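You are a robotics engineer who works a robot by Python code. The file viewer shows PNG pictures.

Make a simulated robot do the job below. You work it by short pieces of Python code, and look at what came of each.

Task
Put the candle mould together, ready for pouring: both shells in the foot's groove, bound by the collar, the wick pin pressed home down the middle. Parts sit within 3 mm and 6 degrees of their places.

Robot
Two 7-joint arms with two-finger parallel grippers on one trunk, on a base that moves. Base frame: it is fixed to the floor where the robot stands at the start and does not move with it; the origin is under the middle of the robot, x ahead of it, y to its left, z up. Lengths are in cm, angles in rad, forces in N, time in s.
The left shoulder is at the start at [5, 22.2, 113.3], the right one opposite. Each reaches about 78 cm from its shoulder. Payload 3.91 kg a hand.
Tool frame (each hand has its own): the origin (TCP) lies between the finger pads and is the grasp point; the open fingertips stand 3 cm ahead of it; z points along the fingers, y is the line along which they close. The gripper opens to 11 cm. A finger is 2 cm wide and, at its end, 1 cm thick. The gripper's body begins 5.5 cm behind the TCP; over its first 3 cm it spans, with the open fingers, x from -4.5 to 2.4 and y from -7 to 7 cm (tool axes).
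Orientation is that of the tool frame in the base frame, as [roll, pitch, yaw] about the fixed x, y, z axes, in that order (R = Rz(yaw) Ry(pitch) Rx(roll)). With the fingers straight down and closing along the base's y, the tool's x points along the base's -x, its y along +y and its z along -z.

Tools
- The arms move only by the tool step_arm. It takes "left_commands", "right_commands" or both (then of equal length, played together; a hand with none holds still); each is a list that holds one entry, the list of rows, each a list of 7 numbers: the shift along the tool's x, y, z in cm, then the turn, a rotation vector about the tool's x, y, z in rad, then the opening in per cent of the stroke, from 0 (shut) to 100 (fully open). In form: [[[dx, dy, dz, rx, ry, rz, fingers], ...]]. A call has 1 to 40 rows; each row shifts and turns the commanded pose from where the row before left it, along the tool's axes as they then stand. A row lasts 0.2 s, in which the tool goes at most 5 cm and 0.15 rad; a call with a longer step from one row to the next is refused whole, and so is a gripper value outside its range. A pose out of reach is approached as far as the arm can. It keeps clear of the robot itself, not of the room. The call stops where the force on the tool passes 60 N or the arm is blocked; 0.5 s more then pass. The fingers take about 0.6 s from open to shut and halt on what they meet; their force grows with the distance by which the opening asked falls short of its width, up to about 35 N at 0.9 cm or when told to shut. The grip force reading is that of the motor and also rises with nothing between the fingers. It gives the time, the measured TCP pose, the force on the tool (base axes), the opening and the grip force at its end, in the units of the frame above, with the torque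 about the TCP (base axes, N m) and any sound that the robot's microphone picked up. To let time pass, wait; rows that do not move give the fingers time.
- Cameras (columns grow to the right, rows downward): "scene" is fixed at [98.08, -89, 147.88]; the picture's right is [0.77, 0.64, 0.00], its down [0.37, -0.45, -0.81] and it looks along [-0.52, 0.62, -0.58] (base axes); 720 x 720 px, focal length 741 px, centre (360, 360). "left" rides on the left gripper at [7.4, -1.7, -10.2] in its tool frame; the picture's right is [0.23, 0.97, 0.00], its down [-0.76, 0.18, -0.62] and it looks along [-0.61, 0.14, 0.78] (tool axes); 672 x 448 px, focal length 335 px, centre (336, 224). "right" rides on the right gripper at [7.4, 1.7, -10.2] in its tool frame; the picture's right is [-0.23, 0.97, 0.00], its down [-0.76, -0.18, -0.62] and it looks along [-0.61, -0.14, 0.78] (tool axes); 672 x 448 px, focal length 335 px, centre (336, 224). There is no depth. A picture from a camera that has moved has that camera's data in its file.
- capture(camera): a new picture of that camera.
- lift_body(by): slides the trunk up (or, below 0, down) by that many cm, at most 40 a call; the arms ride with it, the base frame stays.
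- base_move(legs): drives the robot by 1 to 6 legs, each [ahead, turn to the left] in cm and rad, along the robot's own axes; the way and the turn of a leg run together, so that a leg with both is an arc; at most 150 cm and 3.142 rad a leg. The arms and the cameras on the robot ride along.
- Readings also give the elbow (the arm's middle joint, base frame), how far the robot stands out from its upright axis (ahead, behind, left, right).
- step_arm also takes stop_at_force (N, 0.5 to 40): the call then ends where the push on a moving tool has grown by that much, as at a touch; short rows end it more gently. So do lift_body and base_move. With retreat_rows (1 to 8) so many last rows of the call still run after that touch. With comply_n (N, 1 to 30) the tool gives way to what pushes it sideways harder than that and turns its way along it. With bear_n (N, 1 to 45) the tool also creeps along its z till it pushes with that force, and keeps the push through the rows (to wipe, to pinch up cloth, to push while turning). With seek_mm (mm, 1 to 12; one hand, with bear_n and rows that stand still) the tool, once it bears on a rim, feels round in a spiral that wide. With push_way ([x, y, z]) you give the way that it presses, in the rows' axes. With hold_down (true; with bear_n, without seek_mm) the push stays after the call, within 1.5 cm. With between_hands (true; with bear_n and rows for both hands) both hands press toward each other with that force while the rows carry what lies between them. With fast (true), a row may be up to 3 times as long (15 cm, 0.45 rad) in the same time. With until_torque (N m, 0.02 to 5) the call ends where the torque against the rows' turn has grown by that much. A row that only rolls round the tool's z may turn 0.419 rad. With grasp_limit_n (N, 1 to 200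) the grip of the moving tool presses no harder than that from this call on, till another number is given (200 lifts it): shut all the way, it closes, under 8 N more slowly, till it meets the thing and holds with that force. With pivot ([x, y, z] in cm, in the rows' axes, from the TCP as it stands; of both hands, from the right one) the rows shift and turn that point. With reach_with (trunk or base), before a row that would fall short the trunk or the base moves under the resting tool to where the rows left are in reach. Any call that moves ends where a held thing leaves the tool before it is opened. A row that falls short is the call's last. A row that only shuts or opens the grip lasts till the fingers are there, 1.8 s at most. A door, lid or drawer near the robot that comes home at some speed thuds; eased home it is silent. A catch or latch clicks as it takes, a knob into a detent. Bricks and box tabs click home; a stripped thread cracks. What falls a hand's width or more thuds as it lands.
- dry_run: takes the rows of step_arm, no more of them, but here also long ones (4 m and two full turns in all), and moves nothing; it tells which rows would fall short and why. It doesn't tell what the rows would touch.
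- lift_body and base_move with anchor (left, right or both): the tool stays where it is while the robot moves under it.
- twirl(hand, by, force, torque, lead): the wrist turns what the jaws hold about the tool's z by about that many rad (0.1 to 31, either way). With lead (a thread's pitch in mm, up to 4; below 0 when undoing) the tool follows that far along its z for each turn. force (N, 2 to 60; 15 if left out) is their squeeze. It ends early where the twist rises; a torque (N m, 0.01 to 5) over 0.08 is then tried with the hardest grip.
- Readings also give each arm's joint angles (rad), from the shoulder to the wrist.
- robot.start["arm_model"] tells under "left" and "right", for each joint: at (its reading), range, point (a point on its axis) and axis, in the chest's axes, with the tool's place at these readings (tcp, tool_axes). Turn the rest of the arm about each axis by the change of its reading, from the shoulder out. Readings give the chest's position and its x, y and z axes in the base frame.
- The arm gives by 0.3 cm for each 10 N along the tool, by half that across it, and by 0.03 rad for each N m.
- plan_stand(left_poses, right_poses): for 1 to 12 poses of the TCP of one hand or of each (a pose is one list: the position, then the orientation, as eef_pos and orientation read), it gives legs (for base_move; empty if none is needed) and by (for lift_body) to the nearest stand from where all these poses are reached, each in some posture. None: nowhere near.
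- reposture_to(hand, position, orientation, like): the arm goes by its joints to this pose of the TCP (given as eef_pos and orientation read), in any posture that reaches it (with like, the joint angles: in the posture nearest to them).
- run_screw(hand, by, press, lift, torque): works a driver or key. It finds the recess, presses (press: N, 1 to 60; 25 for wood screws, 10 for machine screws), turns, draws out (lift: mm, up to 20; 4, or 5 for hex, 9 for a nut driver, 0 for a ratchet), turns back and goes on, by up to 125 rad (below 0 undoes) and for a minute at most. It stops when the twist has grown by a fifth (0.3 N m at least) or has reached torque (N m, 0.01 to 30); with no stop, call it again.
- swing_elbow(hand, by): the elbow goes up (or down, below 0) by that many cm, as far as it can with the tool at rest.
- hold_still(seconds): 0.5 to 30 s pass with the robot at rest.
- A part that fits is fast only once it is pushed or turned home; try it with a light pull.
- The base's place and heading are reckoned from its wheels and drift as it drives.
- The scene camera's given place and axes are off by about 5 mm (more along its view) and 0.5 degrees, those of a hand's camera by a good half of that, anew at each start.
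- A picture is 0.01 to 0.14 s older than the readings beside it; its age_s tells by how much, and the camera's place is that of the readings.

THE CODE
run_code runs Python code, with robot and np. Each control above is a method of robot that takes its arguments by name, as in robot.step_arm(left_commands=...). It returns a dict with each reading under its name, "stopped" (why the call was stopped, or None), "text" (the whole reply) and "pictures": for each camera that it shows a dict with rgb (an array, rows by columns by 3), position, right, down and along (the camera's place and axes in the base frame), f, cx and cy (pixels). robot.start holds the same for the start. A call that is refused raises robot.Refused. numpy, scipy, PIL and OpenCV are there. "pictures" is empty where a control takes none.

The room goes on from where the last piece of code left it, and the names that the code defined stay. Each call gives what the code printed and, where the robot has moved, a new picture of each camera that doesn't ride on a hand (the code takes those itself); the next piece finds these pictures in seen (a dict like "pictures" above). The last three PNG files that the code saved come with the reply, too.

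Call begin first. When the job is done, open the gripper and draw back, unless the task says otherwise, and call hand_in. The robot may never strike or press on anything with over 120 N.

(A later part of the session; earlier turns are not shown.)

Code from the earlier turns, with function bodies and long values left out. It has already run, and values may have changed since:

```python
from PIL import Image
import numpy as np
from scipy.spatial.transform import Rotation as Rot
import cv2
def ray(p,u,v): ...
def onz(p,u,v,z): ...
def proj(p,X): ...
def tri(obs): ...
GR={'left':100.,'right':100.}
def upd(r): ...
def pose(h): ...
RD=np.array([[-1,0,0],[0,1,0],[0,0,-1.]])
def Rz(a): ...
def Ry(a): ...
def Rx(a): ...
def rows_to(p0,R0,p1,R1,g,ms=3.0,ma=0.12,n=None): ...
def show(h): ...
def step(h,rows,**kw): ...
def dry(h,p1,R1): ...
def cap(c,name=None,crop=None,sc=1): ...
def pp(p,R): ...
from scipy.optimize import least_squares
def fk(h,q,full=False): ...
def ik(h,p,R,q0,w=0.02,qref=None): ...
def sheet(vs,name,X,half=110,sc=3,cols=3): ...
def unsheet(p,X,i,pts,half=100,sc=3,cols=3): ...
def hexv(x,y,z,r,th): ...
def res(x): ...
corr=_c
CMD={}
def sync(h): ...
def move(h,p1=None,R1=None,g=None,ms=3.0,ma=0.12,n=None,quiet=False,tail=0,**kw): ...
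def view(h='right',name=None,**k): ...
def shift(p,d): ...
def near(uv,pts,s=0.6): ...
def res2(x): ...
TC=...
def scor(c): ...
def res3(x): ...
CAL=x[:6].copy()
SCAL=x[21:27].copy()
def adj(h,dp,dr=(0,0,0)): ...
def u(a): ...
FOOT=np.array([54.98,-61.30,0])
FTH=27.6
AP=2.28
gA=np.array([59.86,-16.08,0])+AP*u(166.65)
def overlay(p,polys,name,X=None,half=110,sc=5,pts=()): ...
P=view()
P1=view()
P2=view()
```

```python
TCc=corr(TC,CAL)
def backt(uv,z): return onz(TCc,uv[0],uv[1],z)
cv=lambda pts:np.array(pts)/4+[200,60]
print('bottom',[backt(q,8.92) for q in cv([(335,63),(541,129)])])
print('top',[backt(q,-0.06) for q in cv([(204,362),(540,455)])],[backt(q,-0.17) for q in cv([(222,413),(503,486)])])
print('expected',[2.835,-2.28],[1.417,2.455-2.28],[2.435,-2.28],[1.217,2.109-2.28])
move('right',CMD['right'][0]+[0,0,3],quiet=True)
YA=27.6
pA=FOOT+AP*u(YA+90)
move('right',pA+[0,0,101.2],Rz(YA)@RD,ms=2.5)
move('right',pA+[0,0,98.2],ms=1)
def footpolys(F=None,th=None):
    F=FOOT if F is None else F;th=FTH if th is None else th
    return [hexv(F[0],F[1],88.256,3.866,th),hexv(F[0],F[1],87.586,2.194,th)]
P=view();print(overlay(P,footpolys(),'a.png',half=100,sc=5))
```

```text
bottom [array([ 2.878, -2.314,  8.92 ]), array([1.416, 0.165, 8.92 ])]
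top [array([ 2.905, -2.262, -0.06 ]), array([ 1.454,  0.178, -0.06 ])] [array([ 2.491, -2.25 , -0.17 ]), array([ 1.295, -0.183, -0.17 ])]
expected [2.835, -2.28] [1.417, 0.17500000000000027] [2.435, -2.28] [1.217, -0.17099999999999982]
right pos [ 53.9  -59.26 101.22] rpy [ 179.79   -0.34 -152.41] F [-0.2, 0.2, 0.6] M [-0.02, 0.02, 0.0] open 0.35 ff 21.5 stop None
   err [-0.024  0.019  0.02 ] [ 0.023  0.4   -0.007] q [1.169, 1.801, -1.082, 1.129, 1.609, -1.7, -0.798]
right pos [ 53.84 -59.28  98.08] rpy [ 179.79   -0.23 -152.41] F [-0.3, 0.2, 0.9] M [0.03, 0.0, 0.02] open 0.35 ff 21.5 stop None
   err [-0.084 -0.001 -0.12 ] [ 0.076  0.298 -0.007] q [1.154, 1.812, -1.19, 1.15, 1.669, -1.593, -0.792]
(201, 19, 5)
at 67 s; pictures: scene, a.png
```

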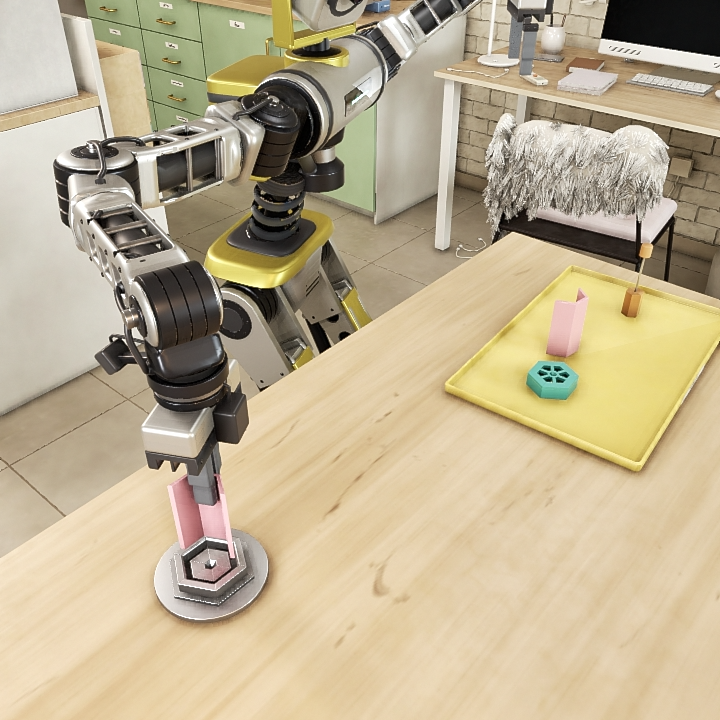

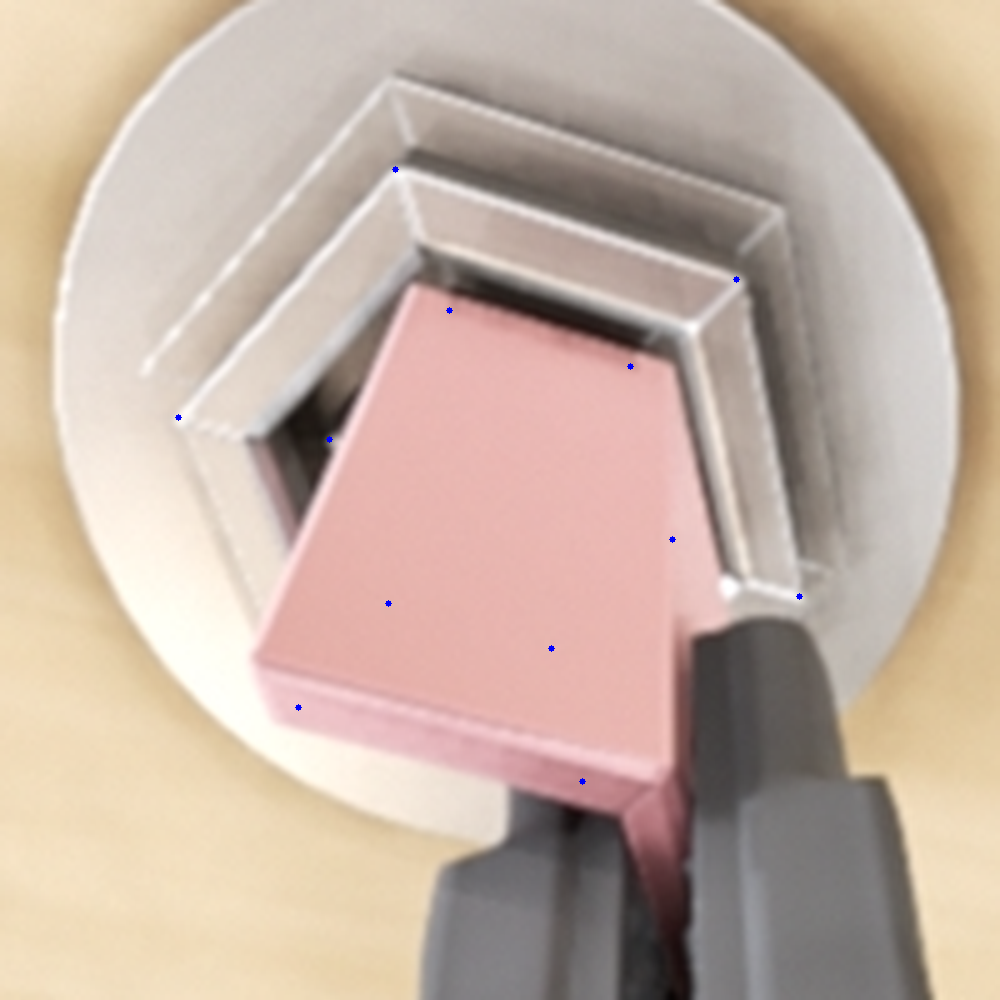

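```python
def fitfoot(p,pts,z=88.256,r=3.866):
    q=corr(p,CAL)
    s=least_squares(lambda x:near(proj(q,hexv(x[0],x[1],z+x[3],r,x[2])),pts)+[x[3]/0.1],[FOOT[0],FOOT[1],FTH,0]);return s.x,np.std(s.fun)*.6
ff,e=fitfoot(P,np.array([(400,170),(742,281),(181,417),(802,597)])/5+[201,19]);print(ff,e)
SHA=np.array([0.025,-2.30,8.92])
c=P['tp']+P['tR']@SHA
q=corr(P,CAL);q0=corr(TC,CAL)
c=q['position']+P['tR']@(SHA-q0['position'])
print('shell centre',c,'offset needed',ff[:2]-c[:2])
adj('right',(0,0,0),(0.03,0.25,0))
d=np.r_[ff[:2]-c[:2],0]-np.cross(np.radians([-0.03,-0.25,0]),[0,0,-8.92])
print(d)
move('right',CMD['right'][0]+d+[0,0,-0.7],Rz(YA)@RD,ms=0.5)
P=view();print(overlay(P,footpolys(),'a.png',half=100,sc=5))
Sx=cap('scene','b.png',crop=(150,470,280,630),sc=7)
```

```text
[ 54.971 -61.262  27.39    0.005] 0.15029870381872917
shell centre [ 54.913 -61.311  89.194] offset needed [0.058 0.049]
[0.019 0.053 0.   ]
right pos [ 53.99 -59.3   97.55] rpy [ 179.97    0.17 -152.46] F [0.0, 0.1, -0.2] M [0.01, -0.01, 0.01] open 0.35 ff 21.0 stop None
   err [ 0.047 -0.074  0.05 ] [ 0.11  -0.137 -0.064] q [1.152, 1.819, -1.216, 1.159, 1.684, -1.56, -0.792]
(200, 19, 5)
at 69 s; pictures: scene, a.png, b.png
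```

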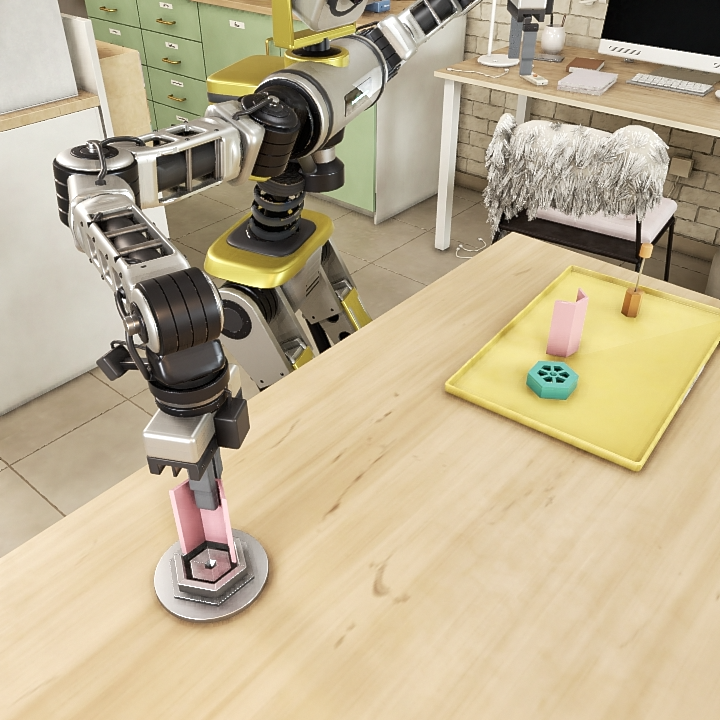

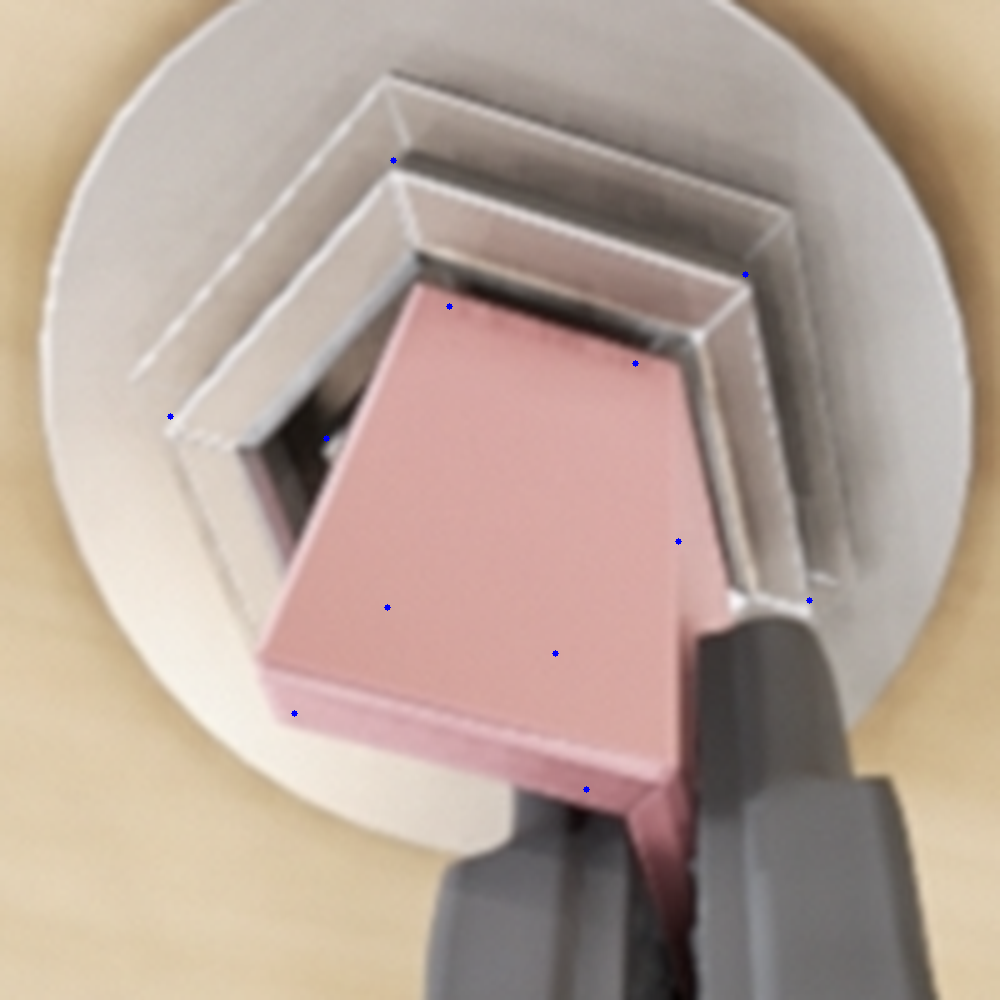

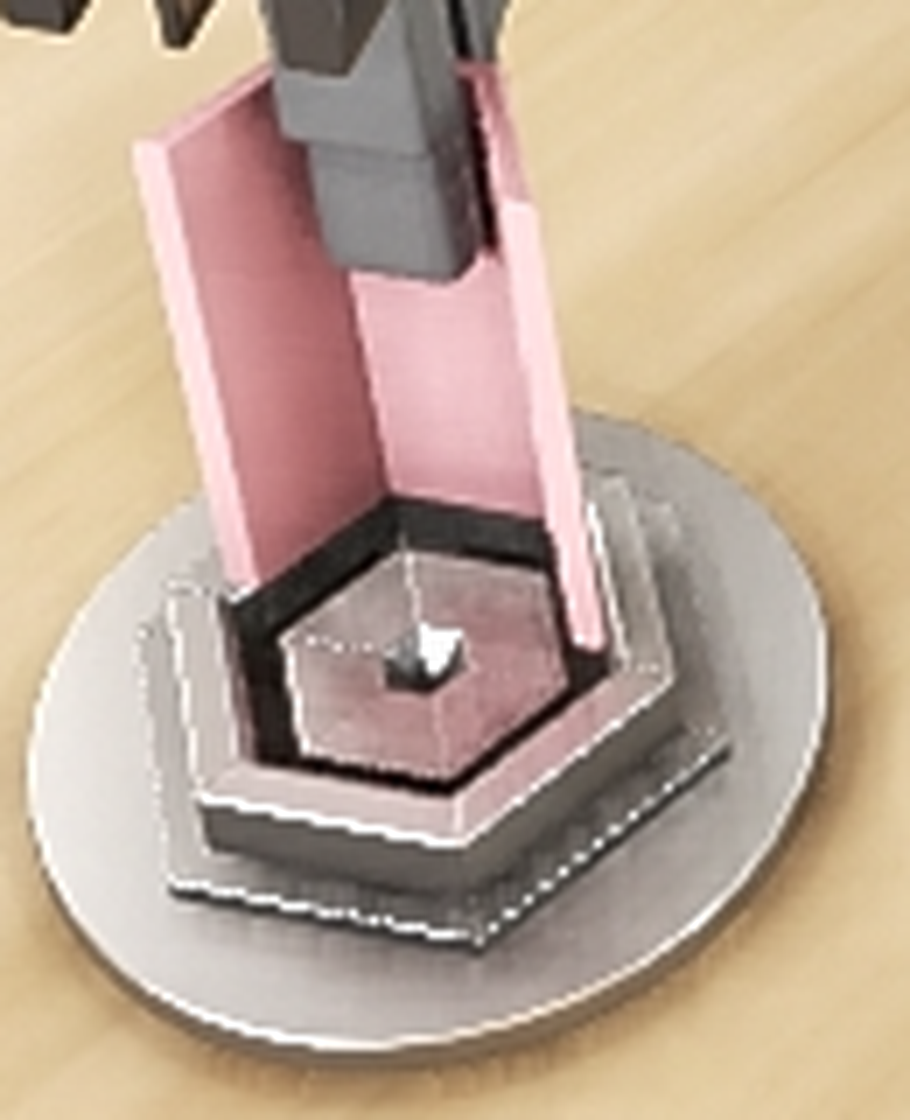

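```python
def inhand(p,v):
    q=corr(p,CAL);return q['position']+p['tR']@(np.array(v)-TCc['position'])
ff,e=fitfoot(P,np.array([(394,173),(747,286),(169,430),(807,610)])/5+[200,19]);print(ff,e)
c=inhand(P,SHA);print(c,ff[:2]-c[:2])
d=np.r_[ff[:2]-c[:2],0]
if np.linalg.norm(d)<0.2:
    move('right',CMD['right'][0]+d*0.8,quiet=True)
    r=move('right',CMD['right'][0]+[0,0,-2.4],ms=0.15,stop_at_force=5)
    print(r['text'])
P=view();print(overlay(P,footpolys(),'a.png',half=100,sc=5));show('right')
Sx=cap('scene','b.png',crop=(150,470,280,630),sc=7)
```

```text
[ 55.092 -61.279  27.592   0.038] 0.31063067421031326
[ 55.124 -61.305  88.632] [-0.031  0.027]
RESYNC [0.102 0.015 0.92 ]
right pos [ 54.02 -59.19  96.02] rpy [-179.91    0.06 -152.46] F [-0.5, -0.2, 0.6] M [-0.03, -0.04, -0.01] open 0.35 ff 21.2 stop stopped in row 14 (right hand): the force on the tool changed by as much as was asked; the commanded pose now lies on the row's line, as far along as the tool got
   err [0.102 0.015 0.92 ] [-0.054 -0.093 -0.064] q [1.143, 1.819, -1.262, 1.166, 1.707, -1.51, -0.791]
clock: 72.3
left_eef_pos: [29.95, 37.98, 116.06]
left_orientation: [-3.138, 0.001, -2.446]
left_force: [1.2, -0.3, 0.1]
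left_moment: [0.0, -0.03, -0.01]
left_opening: 10.98
left_finger_force: 0.0
left_joint angles: [2.297, 1.194, -1.616, 2.016, -1.025, 2.002, -1.838]
left_elbow: [7.62, 51.43, 122.1]
right_eef_pos: [54.02, -59.19, 96.02]
right_orientation: [-3.14, 0.001, -2.661]
right_force: [-0.5, -0.2, 0.6]
right_moment: [-0.03, -0.04, -0.01]
right_opening: 0.35
right_finger_force: 21.2
right_joint angles: [1.143, 1.819, -1.262, 1.166, 1.707, -1.51, -0.791]
right_elbow: [27.25, -48.57, 116.42]
right joints allow a turn about the tool's z of: [3.665, -2.094]
trunk travel left (down, up): [-37.8, 10.4]
robot x, y, heading: [9.9, -0.07, 0.326]
stands out: [36.0, 29.3, 55.5, 76.2]
chest position: [9.91, 0.17, 113.55]
chest axes: [[0.9454, 0.3259, 0.0], [-0.3259, 0.9454, -0.0001], [-0.0001, 0.0001, 1.0]]
stopped in row 14 (right hand): the force on the tool changed by as much as was asked; the commanded pose now lies on the row's line, as far along as the tool got
(197, 30, 5)
right pos [ 54.02 -59.2   96.02] rpy [ 179.97    0.06 -152.46] F [0.9, -0.6, 0.7] M [-0.02, -0.02, 0.01] open 0.35 ff 21.7 stop None
at 73 s; pictures: scene, a.png, b.png
```

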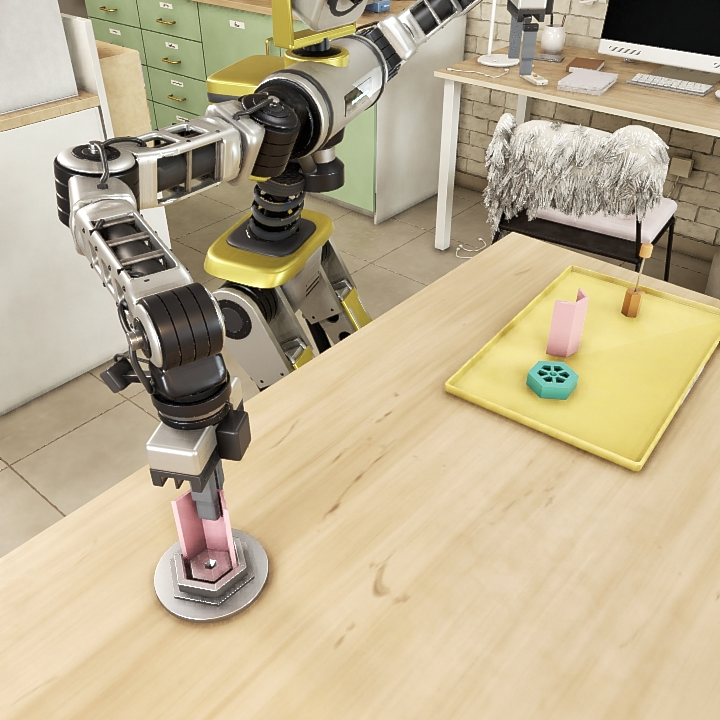

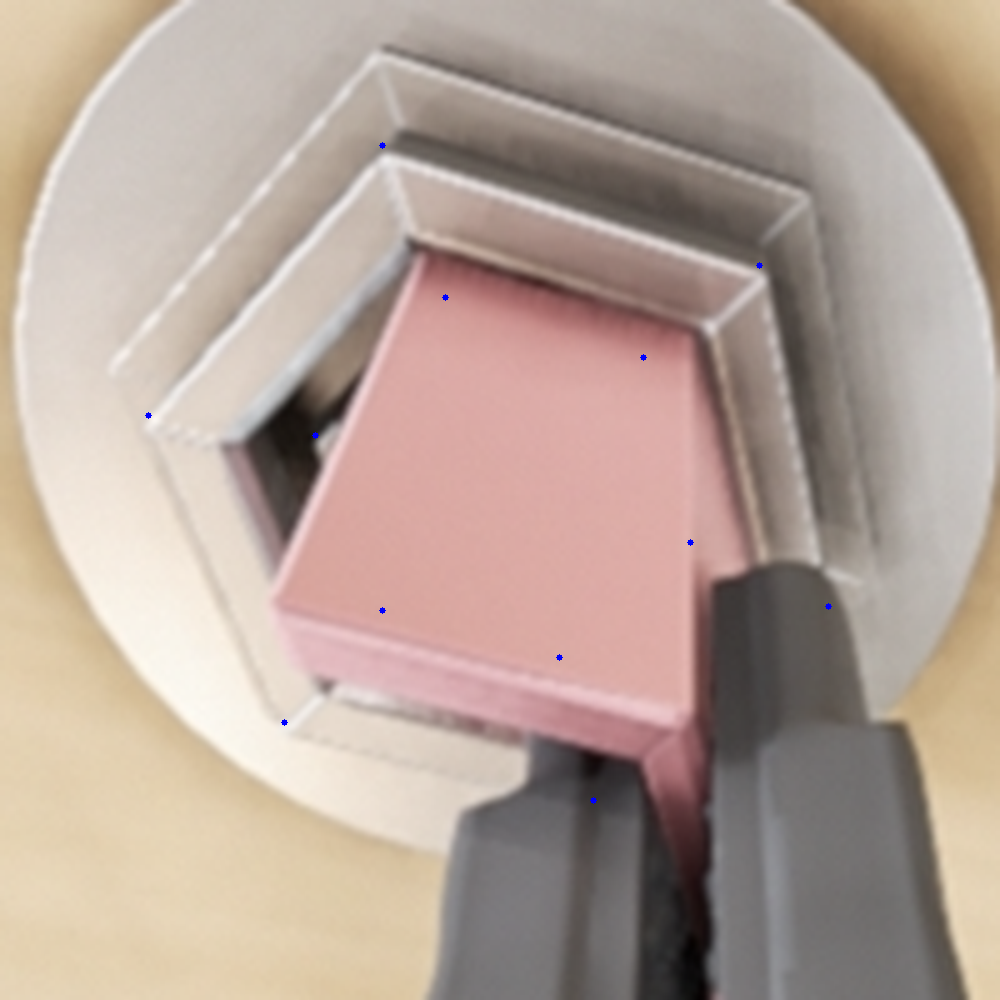

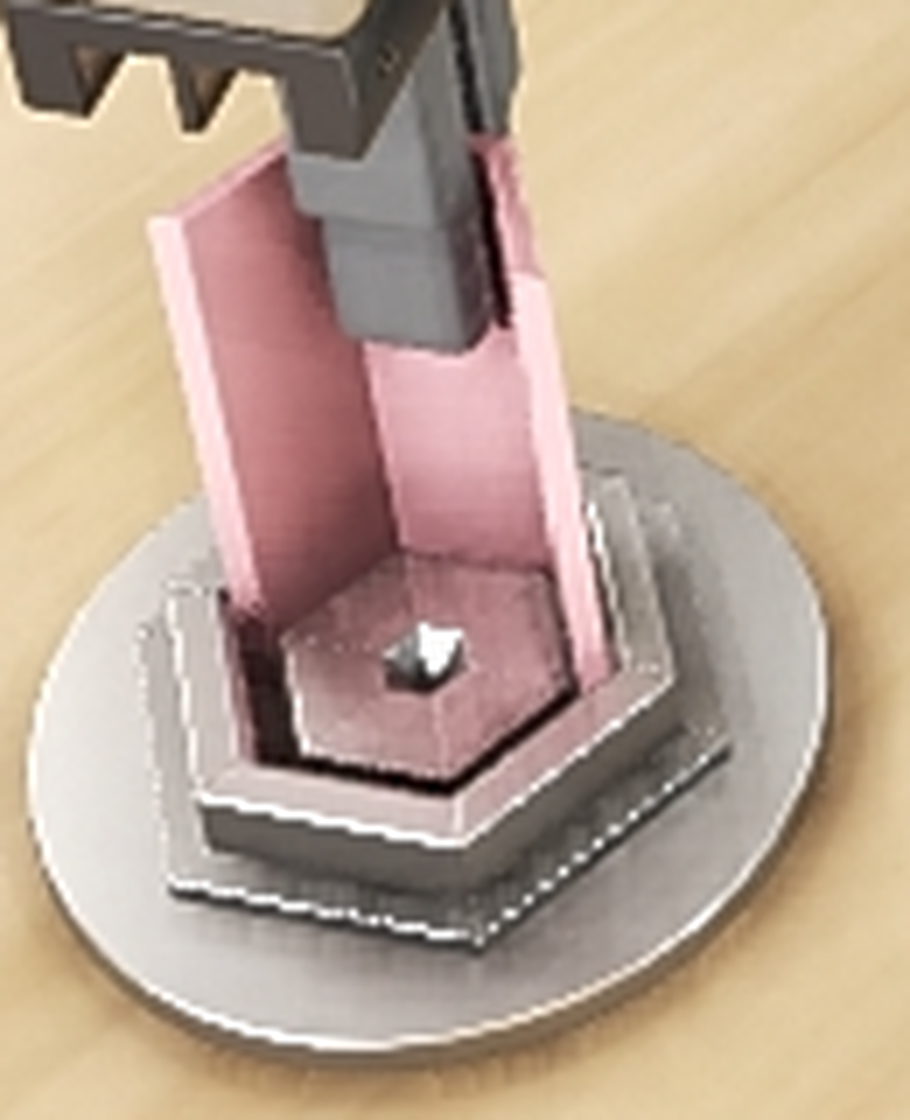

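```python
r=step('right',[[0,0,0,0,0,0,0]]*8,bear_n=8);show('right');print(r['text'].split('\n')[-1])
P=view();show('right')
```

```text
right pos [ 54.   -59.17  96.02] rpy [-179.62    0.17 -152.52] F [0.4, 0.1, 7.4] M [-0.12, 0.04, -0.02] open 0.35 ff 21.2 stop None
chest axes: [[0.9454, 0.3259, 0.0003], [-0.3259, 0.9454, -0.001], [-0.0006, 0.0008, 1.0]]
right pos [ 54.   -59.17  96.02] rpy [-179.74    0.17 -152.52] F [0.7, -1.1, 8.1] M [-0.08, 0.08, -0.02] open 0.35 ff 22.0 stop None
at 75 s; pictures: scene
```

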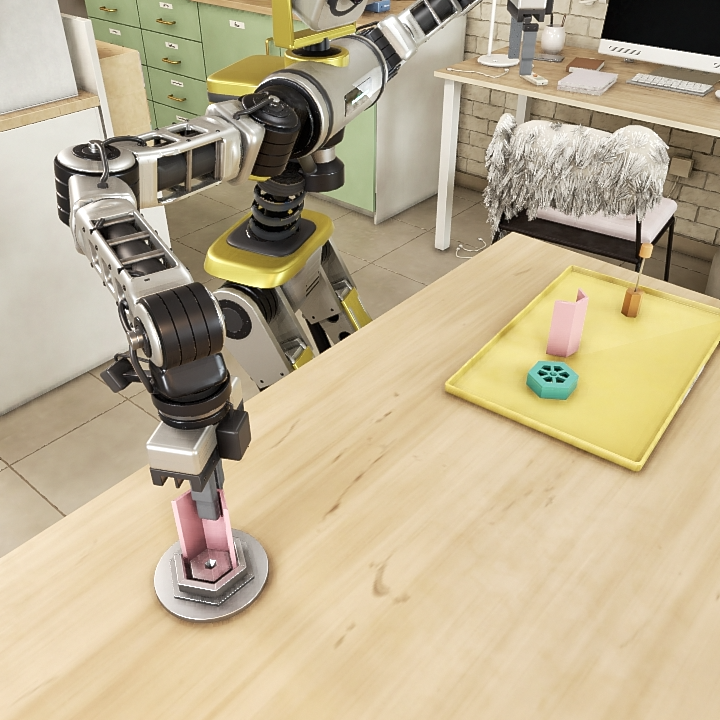

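```python
step('right',[[0,0,-0.1,0,0,0,0],[0,0,-0.1,0,0,0,0],[0,0,0,0,0,0,0]]);show('right')
step('right',[[0,0,0,0,0,0,g] for g in (4,8,12,16,20,20)]);GR['right']=20;show('right')
sync('right')
move('right',CMD['right'][0]+[0,0,5.5],ms=1)
move('right',FOOT+[0,0,101.5],Rz(YA)@RD,g=100,tail=3)
def shellpolys(c,th,zb,n=6):
    return [hexv(c[0],c[1],zb+8.98,2.835,th)[:n],hexv(c[0],c[1],zb+9.09,2.435,th)[:n]]
P=view();print(overlay(P,footpolys()[:1]+shellpolys(FOOT,FTH,87.1,4),'a.png',half=110,sc=5))
Sx=cap('scene','b.png',crop=(150,470,280,630),sc=7)
```

```text
right pos [ 54.01 -59.18  96.02] rpy [-179.74    0.06 -152.41] F [0.2, -0.2, 2.9] M [-0.08, 0.03, 0.03] open 0.35 ff 21.2 stop None
right pos [ 54.01 -59.19  96.01] rpy [-179.79    0.06 -152.41] F [-0.1, 0.1, -0.8] M [0.07, 0.01, 0.02] open 2.16 ff 0.0 stop None
right pos [ 53.9  -59.21 101.3 ] rpy [-179.79    0.17 -152.41] F [-0.2, -0.3, -1.0] M [0.01, -0.02, 0.0] open 2.16 ff 0.1 stop None
   err [-0.11 -0.02 -0.21] [ 0.053 -0.102  0.   ] q [1.147, 1.813, -1.07, 1.141, 1.625, -1.689, -0.792]
right pos [ 54.86 -61.32 101.16] rpy [ 179.62    0.17 -152.35] F [-0.1, -0.9, -0.2] M [0.01, 0.04, 0.02] open 10.99 ff 0.0 stop None
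   err [-0.12 -0.02 -0.34] [0.414 0.023 0.051] q [1.133, 1.719, -0.988, 0.948, 1.541, -1.733, -0.902]
(238, 10, 5)
at 81 s; pictures: scene, a.png, b.png
```

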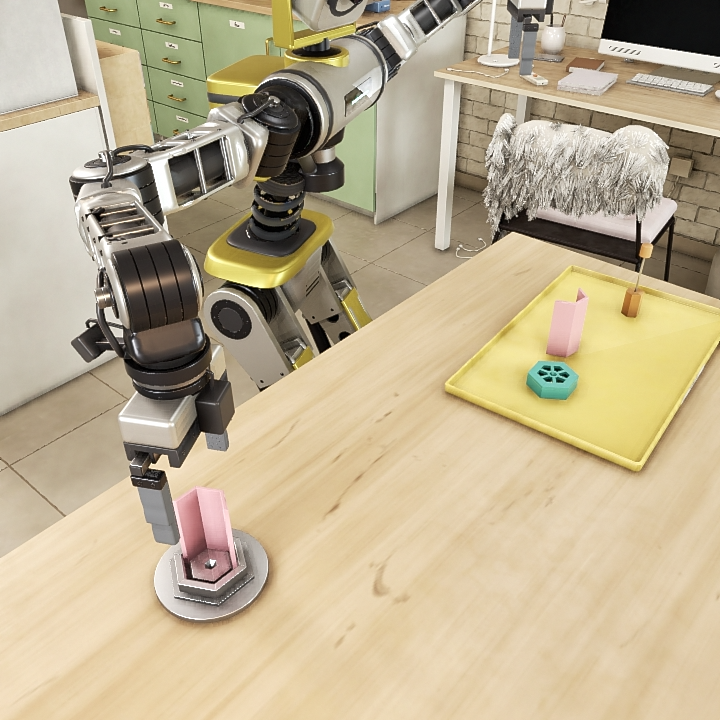

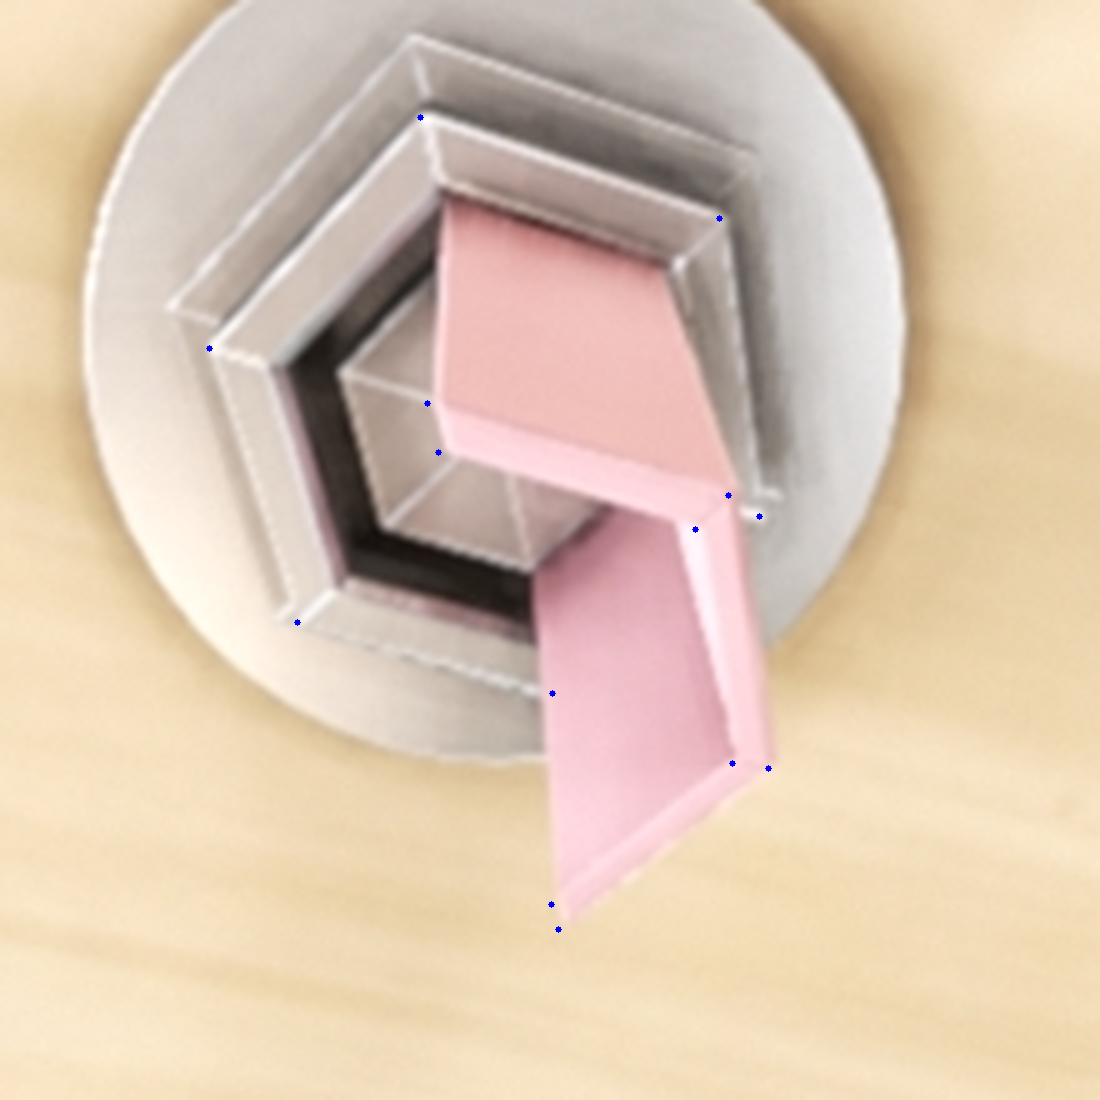

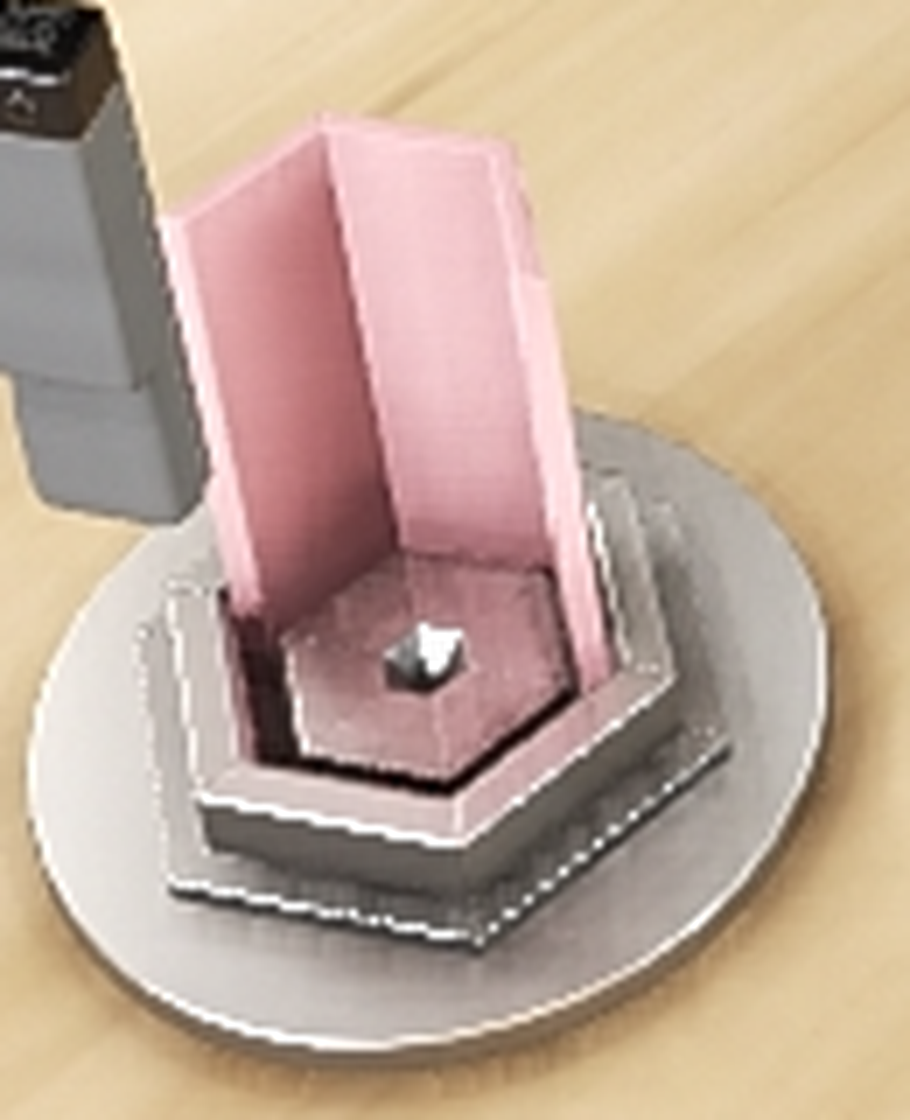

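```python
adj('right',(-0.1,0,-0.25),(0.2,0,0))
move('right',FOOT+[0,0,103],quiet=True)
dry('right',[64,-1.5,102],Rz(80)@RD)
move('right',[64,-1.5,102],Rz(80)@RD)
BV=[view()]
for yaw in (140,20,80):
    if yaw==20: move('right',None,Rz(80)@RD,ma=0.14,quiet=True)
    move('right',[64,-1.5,100],Rz(yaw)@RD,ma=0.14);BV.append(view())
XB=[64,-1.5,92]
sheet(BV,'a.png',XB,half=110,sc=3,cols=2)
```

```text
every row is in reach
right pos [ 63.92  -1.51 102.08] rpy [ 179.85   -0.11 -100.15] F [-0.5, -0.3, -0.6] M [0.02, -0.01, 0.02] open 10.99 ff 0.1 stop None
   err [-0.08 -0.01  0.08] [-0.087  0.166 -0.153] q [1.55, 0.628, -1.302, 1.463, 1.529, -1.827, -0.236]
right pos [63.96 -1.53 99.97] rpy [179.68   0.11 -39.71] F [-0.2, 0.7, -0.5] M [-0.03, 0.01, -0.01] open 10.99 ff 0.0 stop None
   err [-0.04 -0.03 -0.03] [-0.173  0.293  0.294] q [1.529, 0.641, -1.335, 1.475, 1.518, -1.78, -1.29]
right pos [64.04 -1.55 99.95] rpy [-179.74   -0.17 -160.03] F [0.3, 0.3, 1.1] M [0.04, -0.01, 0.04] open 10.99 ff 0.0 stop None
   err [ 0.04 -0.05 -0.05] [-0.306  0.072 -0.027] q [1.478, 0.632, -1.272, 1.478, 1.471, -1.81, 0.806]
right pos [63.98 -1.52 99.93] rpy [179.97  -0.23 -99.64] F [-0.8, -0.2, 0.6] M [0.01, 0.0, 0.02] open 10.99 ff 0.0 stop None
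   err [-0.02 -0.02 -0.07] [-0.22   0.073  0.363] q [1.497, 0.637, -1.3, 1.482, 1.489, -1.794, -0.243]
at 96 s; pictures: scene, a.png
```

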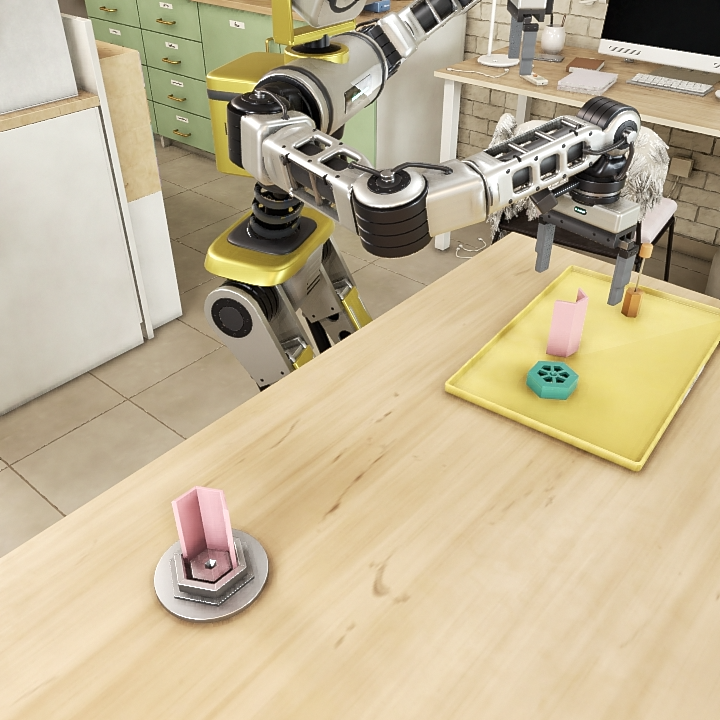

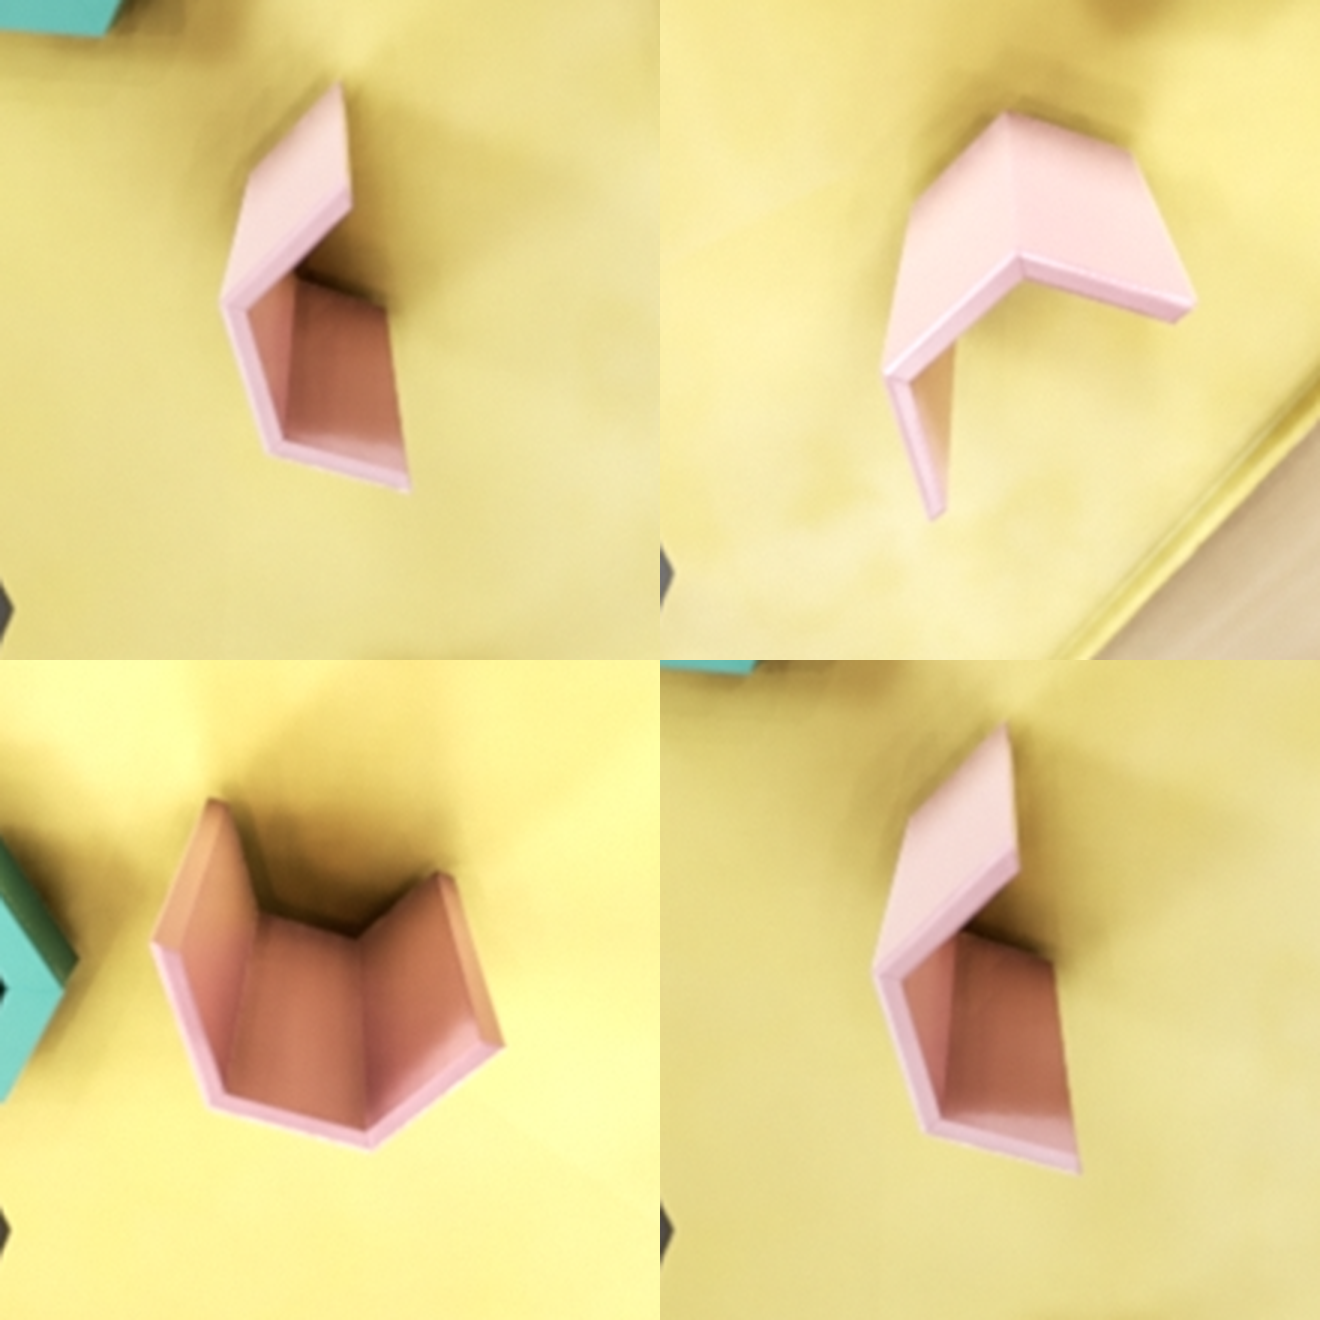

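```python
BO={0:[(339,80),(247,180)],1:[(1006,111),(1132,152)],2:[(208,798)],3:[(1005,721),(908,821)]}
BI={0:[(386,309)],2:[(358,938),(261,914),(438,872)],3:[(1053,963)]}
TO={0:[(349,184),(219,300),(268,455),(411,493)],1:[(1020,251),(1197,301),(882,374),(931,521)],2:[(151,943),(209,1106),(372,1151),(507,1046)],3:[(1016,846),(872,972),(924,1134),(1082,1175)]}
TI={0:[(352,207),(245,311),(283,440),(407,476)],1:[(1024,277),(1174,323),(909,383),(947,512)],2:[(179,953),(224,1092),(368,1132),(483,1043)],3:[(1019,869),(901,983),(940,1117),(1078,1156)]}
obsB=[(k,i,unsheet(BV[i],XB,i,d[i],half=110,cols=2)) for k,d in (('BO',BO),('BI',BI),('TO',TO),('TI',TI)) for i in d]
def resB(x):
    ax,ay,at,dz=x[:4];D=x[4:].reshape(-1,3);out=[]
    for k,i,pts in obsB:
        p=shift(corr(BV[i],CAL),D[i])
        V={'BO':hexv(ax,ay,86.27+dz,2.835,at),'BI':hexv(ax,ay,86.27+dz,2.435,at),'TO':hexv(ax,ay,95.25+dz,2.835,at),'TI':hexv(ax,ay,95.36+dz,2.435,at)}[k]
        out+=near(proj(p,V),pts)
    return np.r_[out,D.ravel()/0.05]
sB=least_squares(resB,np.r_[62.8,-1.3,80,0,np.zeros(12)]);print(sB.x,np.std(sB.fun)*.6)
bx,by,bt,_=sB.x[:4]
gB=np.array([bx,by,0])+AP*u(bt-90)
adj('right',(0,-0.02,-0.03),(-0.19,0.14,0.1))
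move('right',gB+[0,0,99.5],Rz(bt)@RD,g=22,tail=4)
P=view()
overlay(P,shellpolys([bx,by],bt+180,86.27,4)+[hexv(bx,by,86.27,2.835,bt+180)[:4]],'a.png',X=gB+[0,0,95],half=130,sc=4)
```

```text
[63.052 -1.664 79.855 -0.141 -0.029  0.008  0.02   0.067  0.004 -0.046
 -0.026  0.019  0.006 -0.012 -0.031  0.021] 0.6797133622623589
right pos [65.27 -2.12 99.47] rpy [-179.68    0.11 -100.15] F [0.0, 0.6, -0.3] M [0.01, 0.0, 0.05] open 6.03 ff 0.1 stop None
   err [-0.027 -0.054 -0.03 ] [ 0.056 -0.336 -0.008] q [1.501, 0.637, -1.293, 1.435, 1.477, -1.792, -0.281]
at 98 s; pictures: scene, a.png
```

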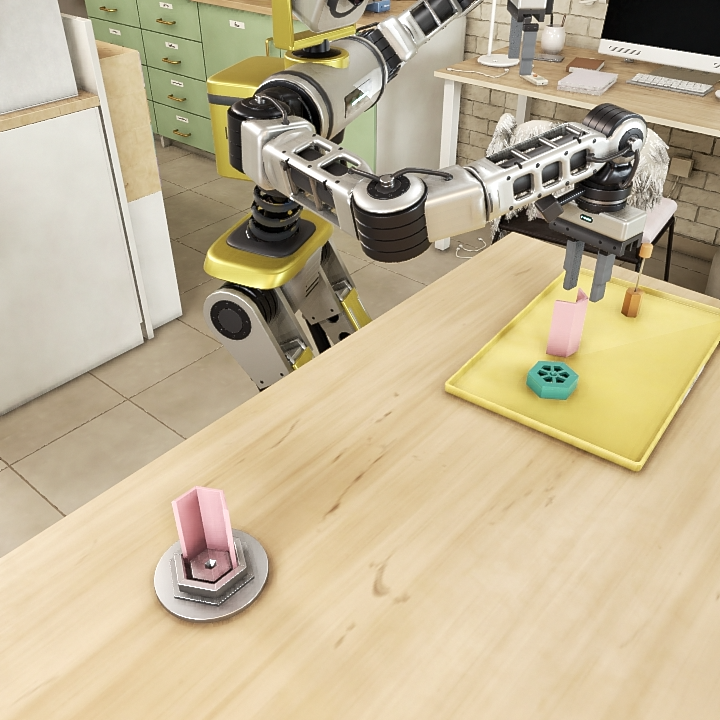

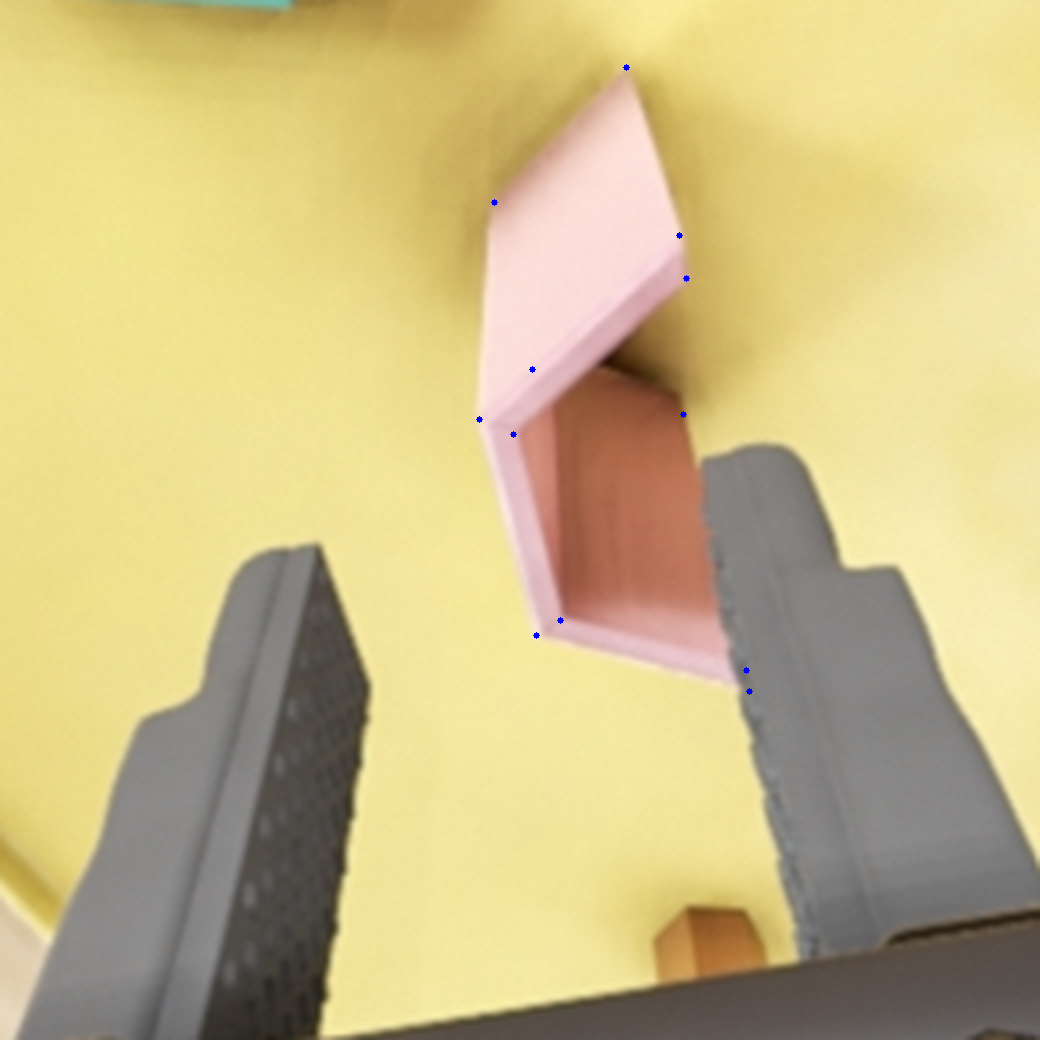

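```python
step('right',[[0,0,0,0,0,0,22]]*4);show('right')
move('right',gB+[0,0,95.15],ms=1,stop_at_force=4)
P=view()
print(overlay(P,shellpolys([bx,by],bt+180,86.2,4)+[hexv(bx,by,86.2,2.835,bt+180)[:4]],'a.png',X=gB+[0,0,94],half=130,sc=4))
```

```text
right pos [65.27 -2.13 99.48] rpy [-179.68    0.11 -100.27] F [0.2, 0.4, 0.1] M [0.02, 0.02, 0.0] open 2.35 ff 0.1 stop None
right pos [65.33 -2.12 95.28] rpy [-179.68    0.11 -100.15] F [0.1, 0.1, 0.6] M [-0.02, 0.01, -0.03] open 2.35 ff 0.0 stop None
   err [ 0.033 -0.054  0.13 ] [ 0.056 -0.336 -0.008] q [1.421, 0.646, -1.314, 1.45, 1.426, -1.716, -0.283]
(209, 58, 4)
at 102 s; pictures: scene, a.png
```

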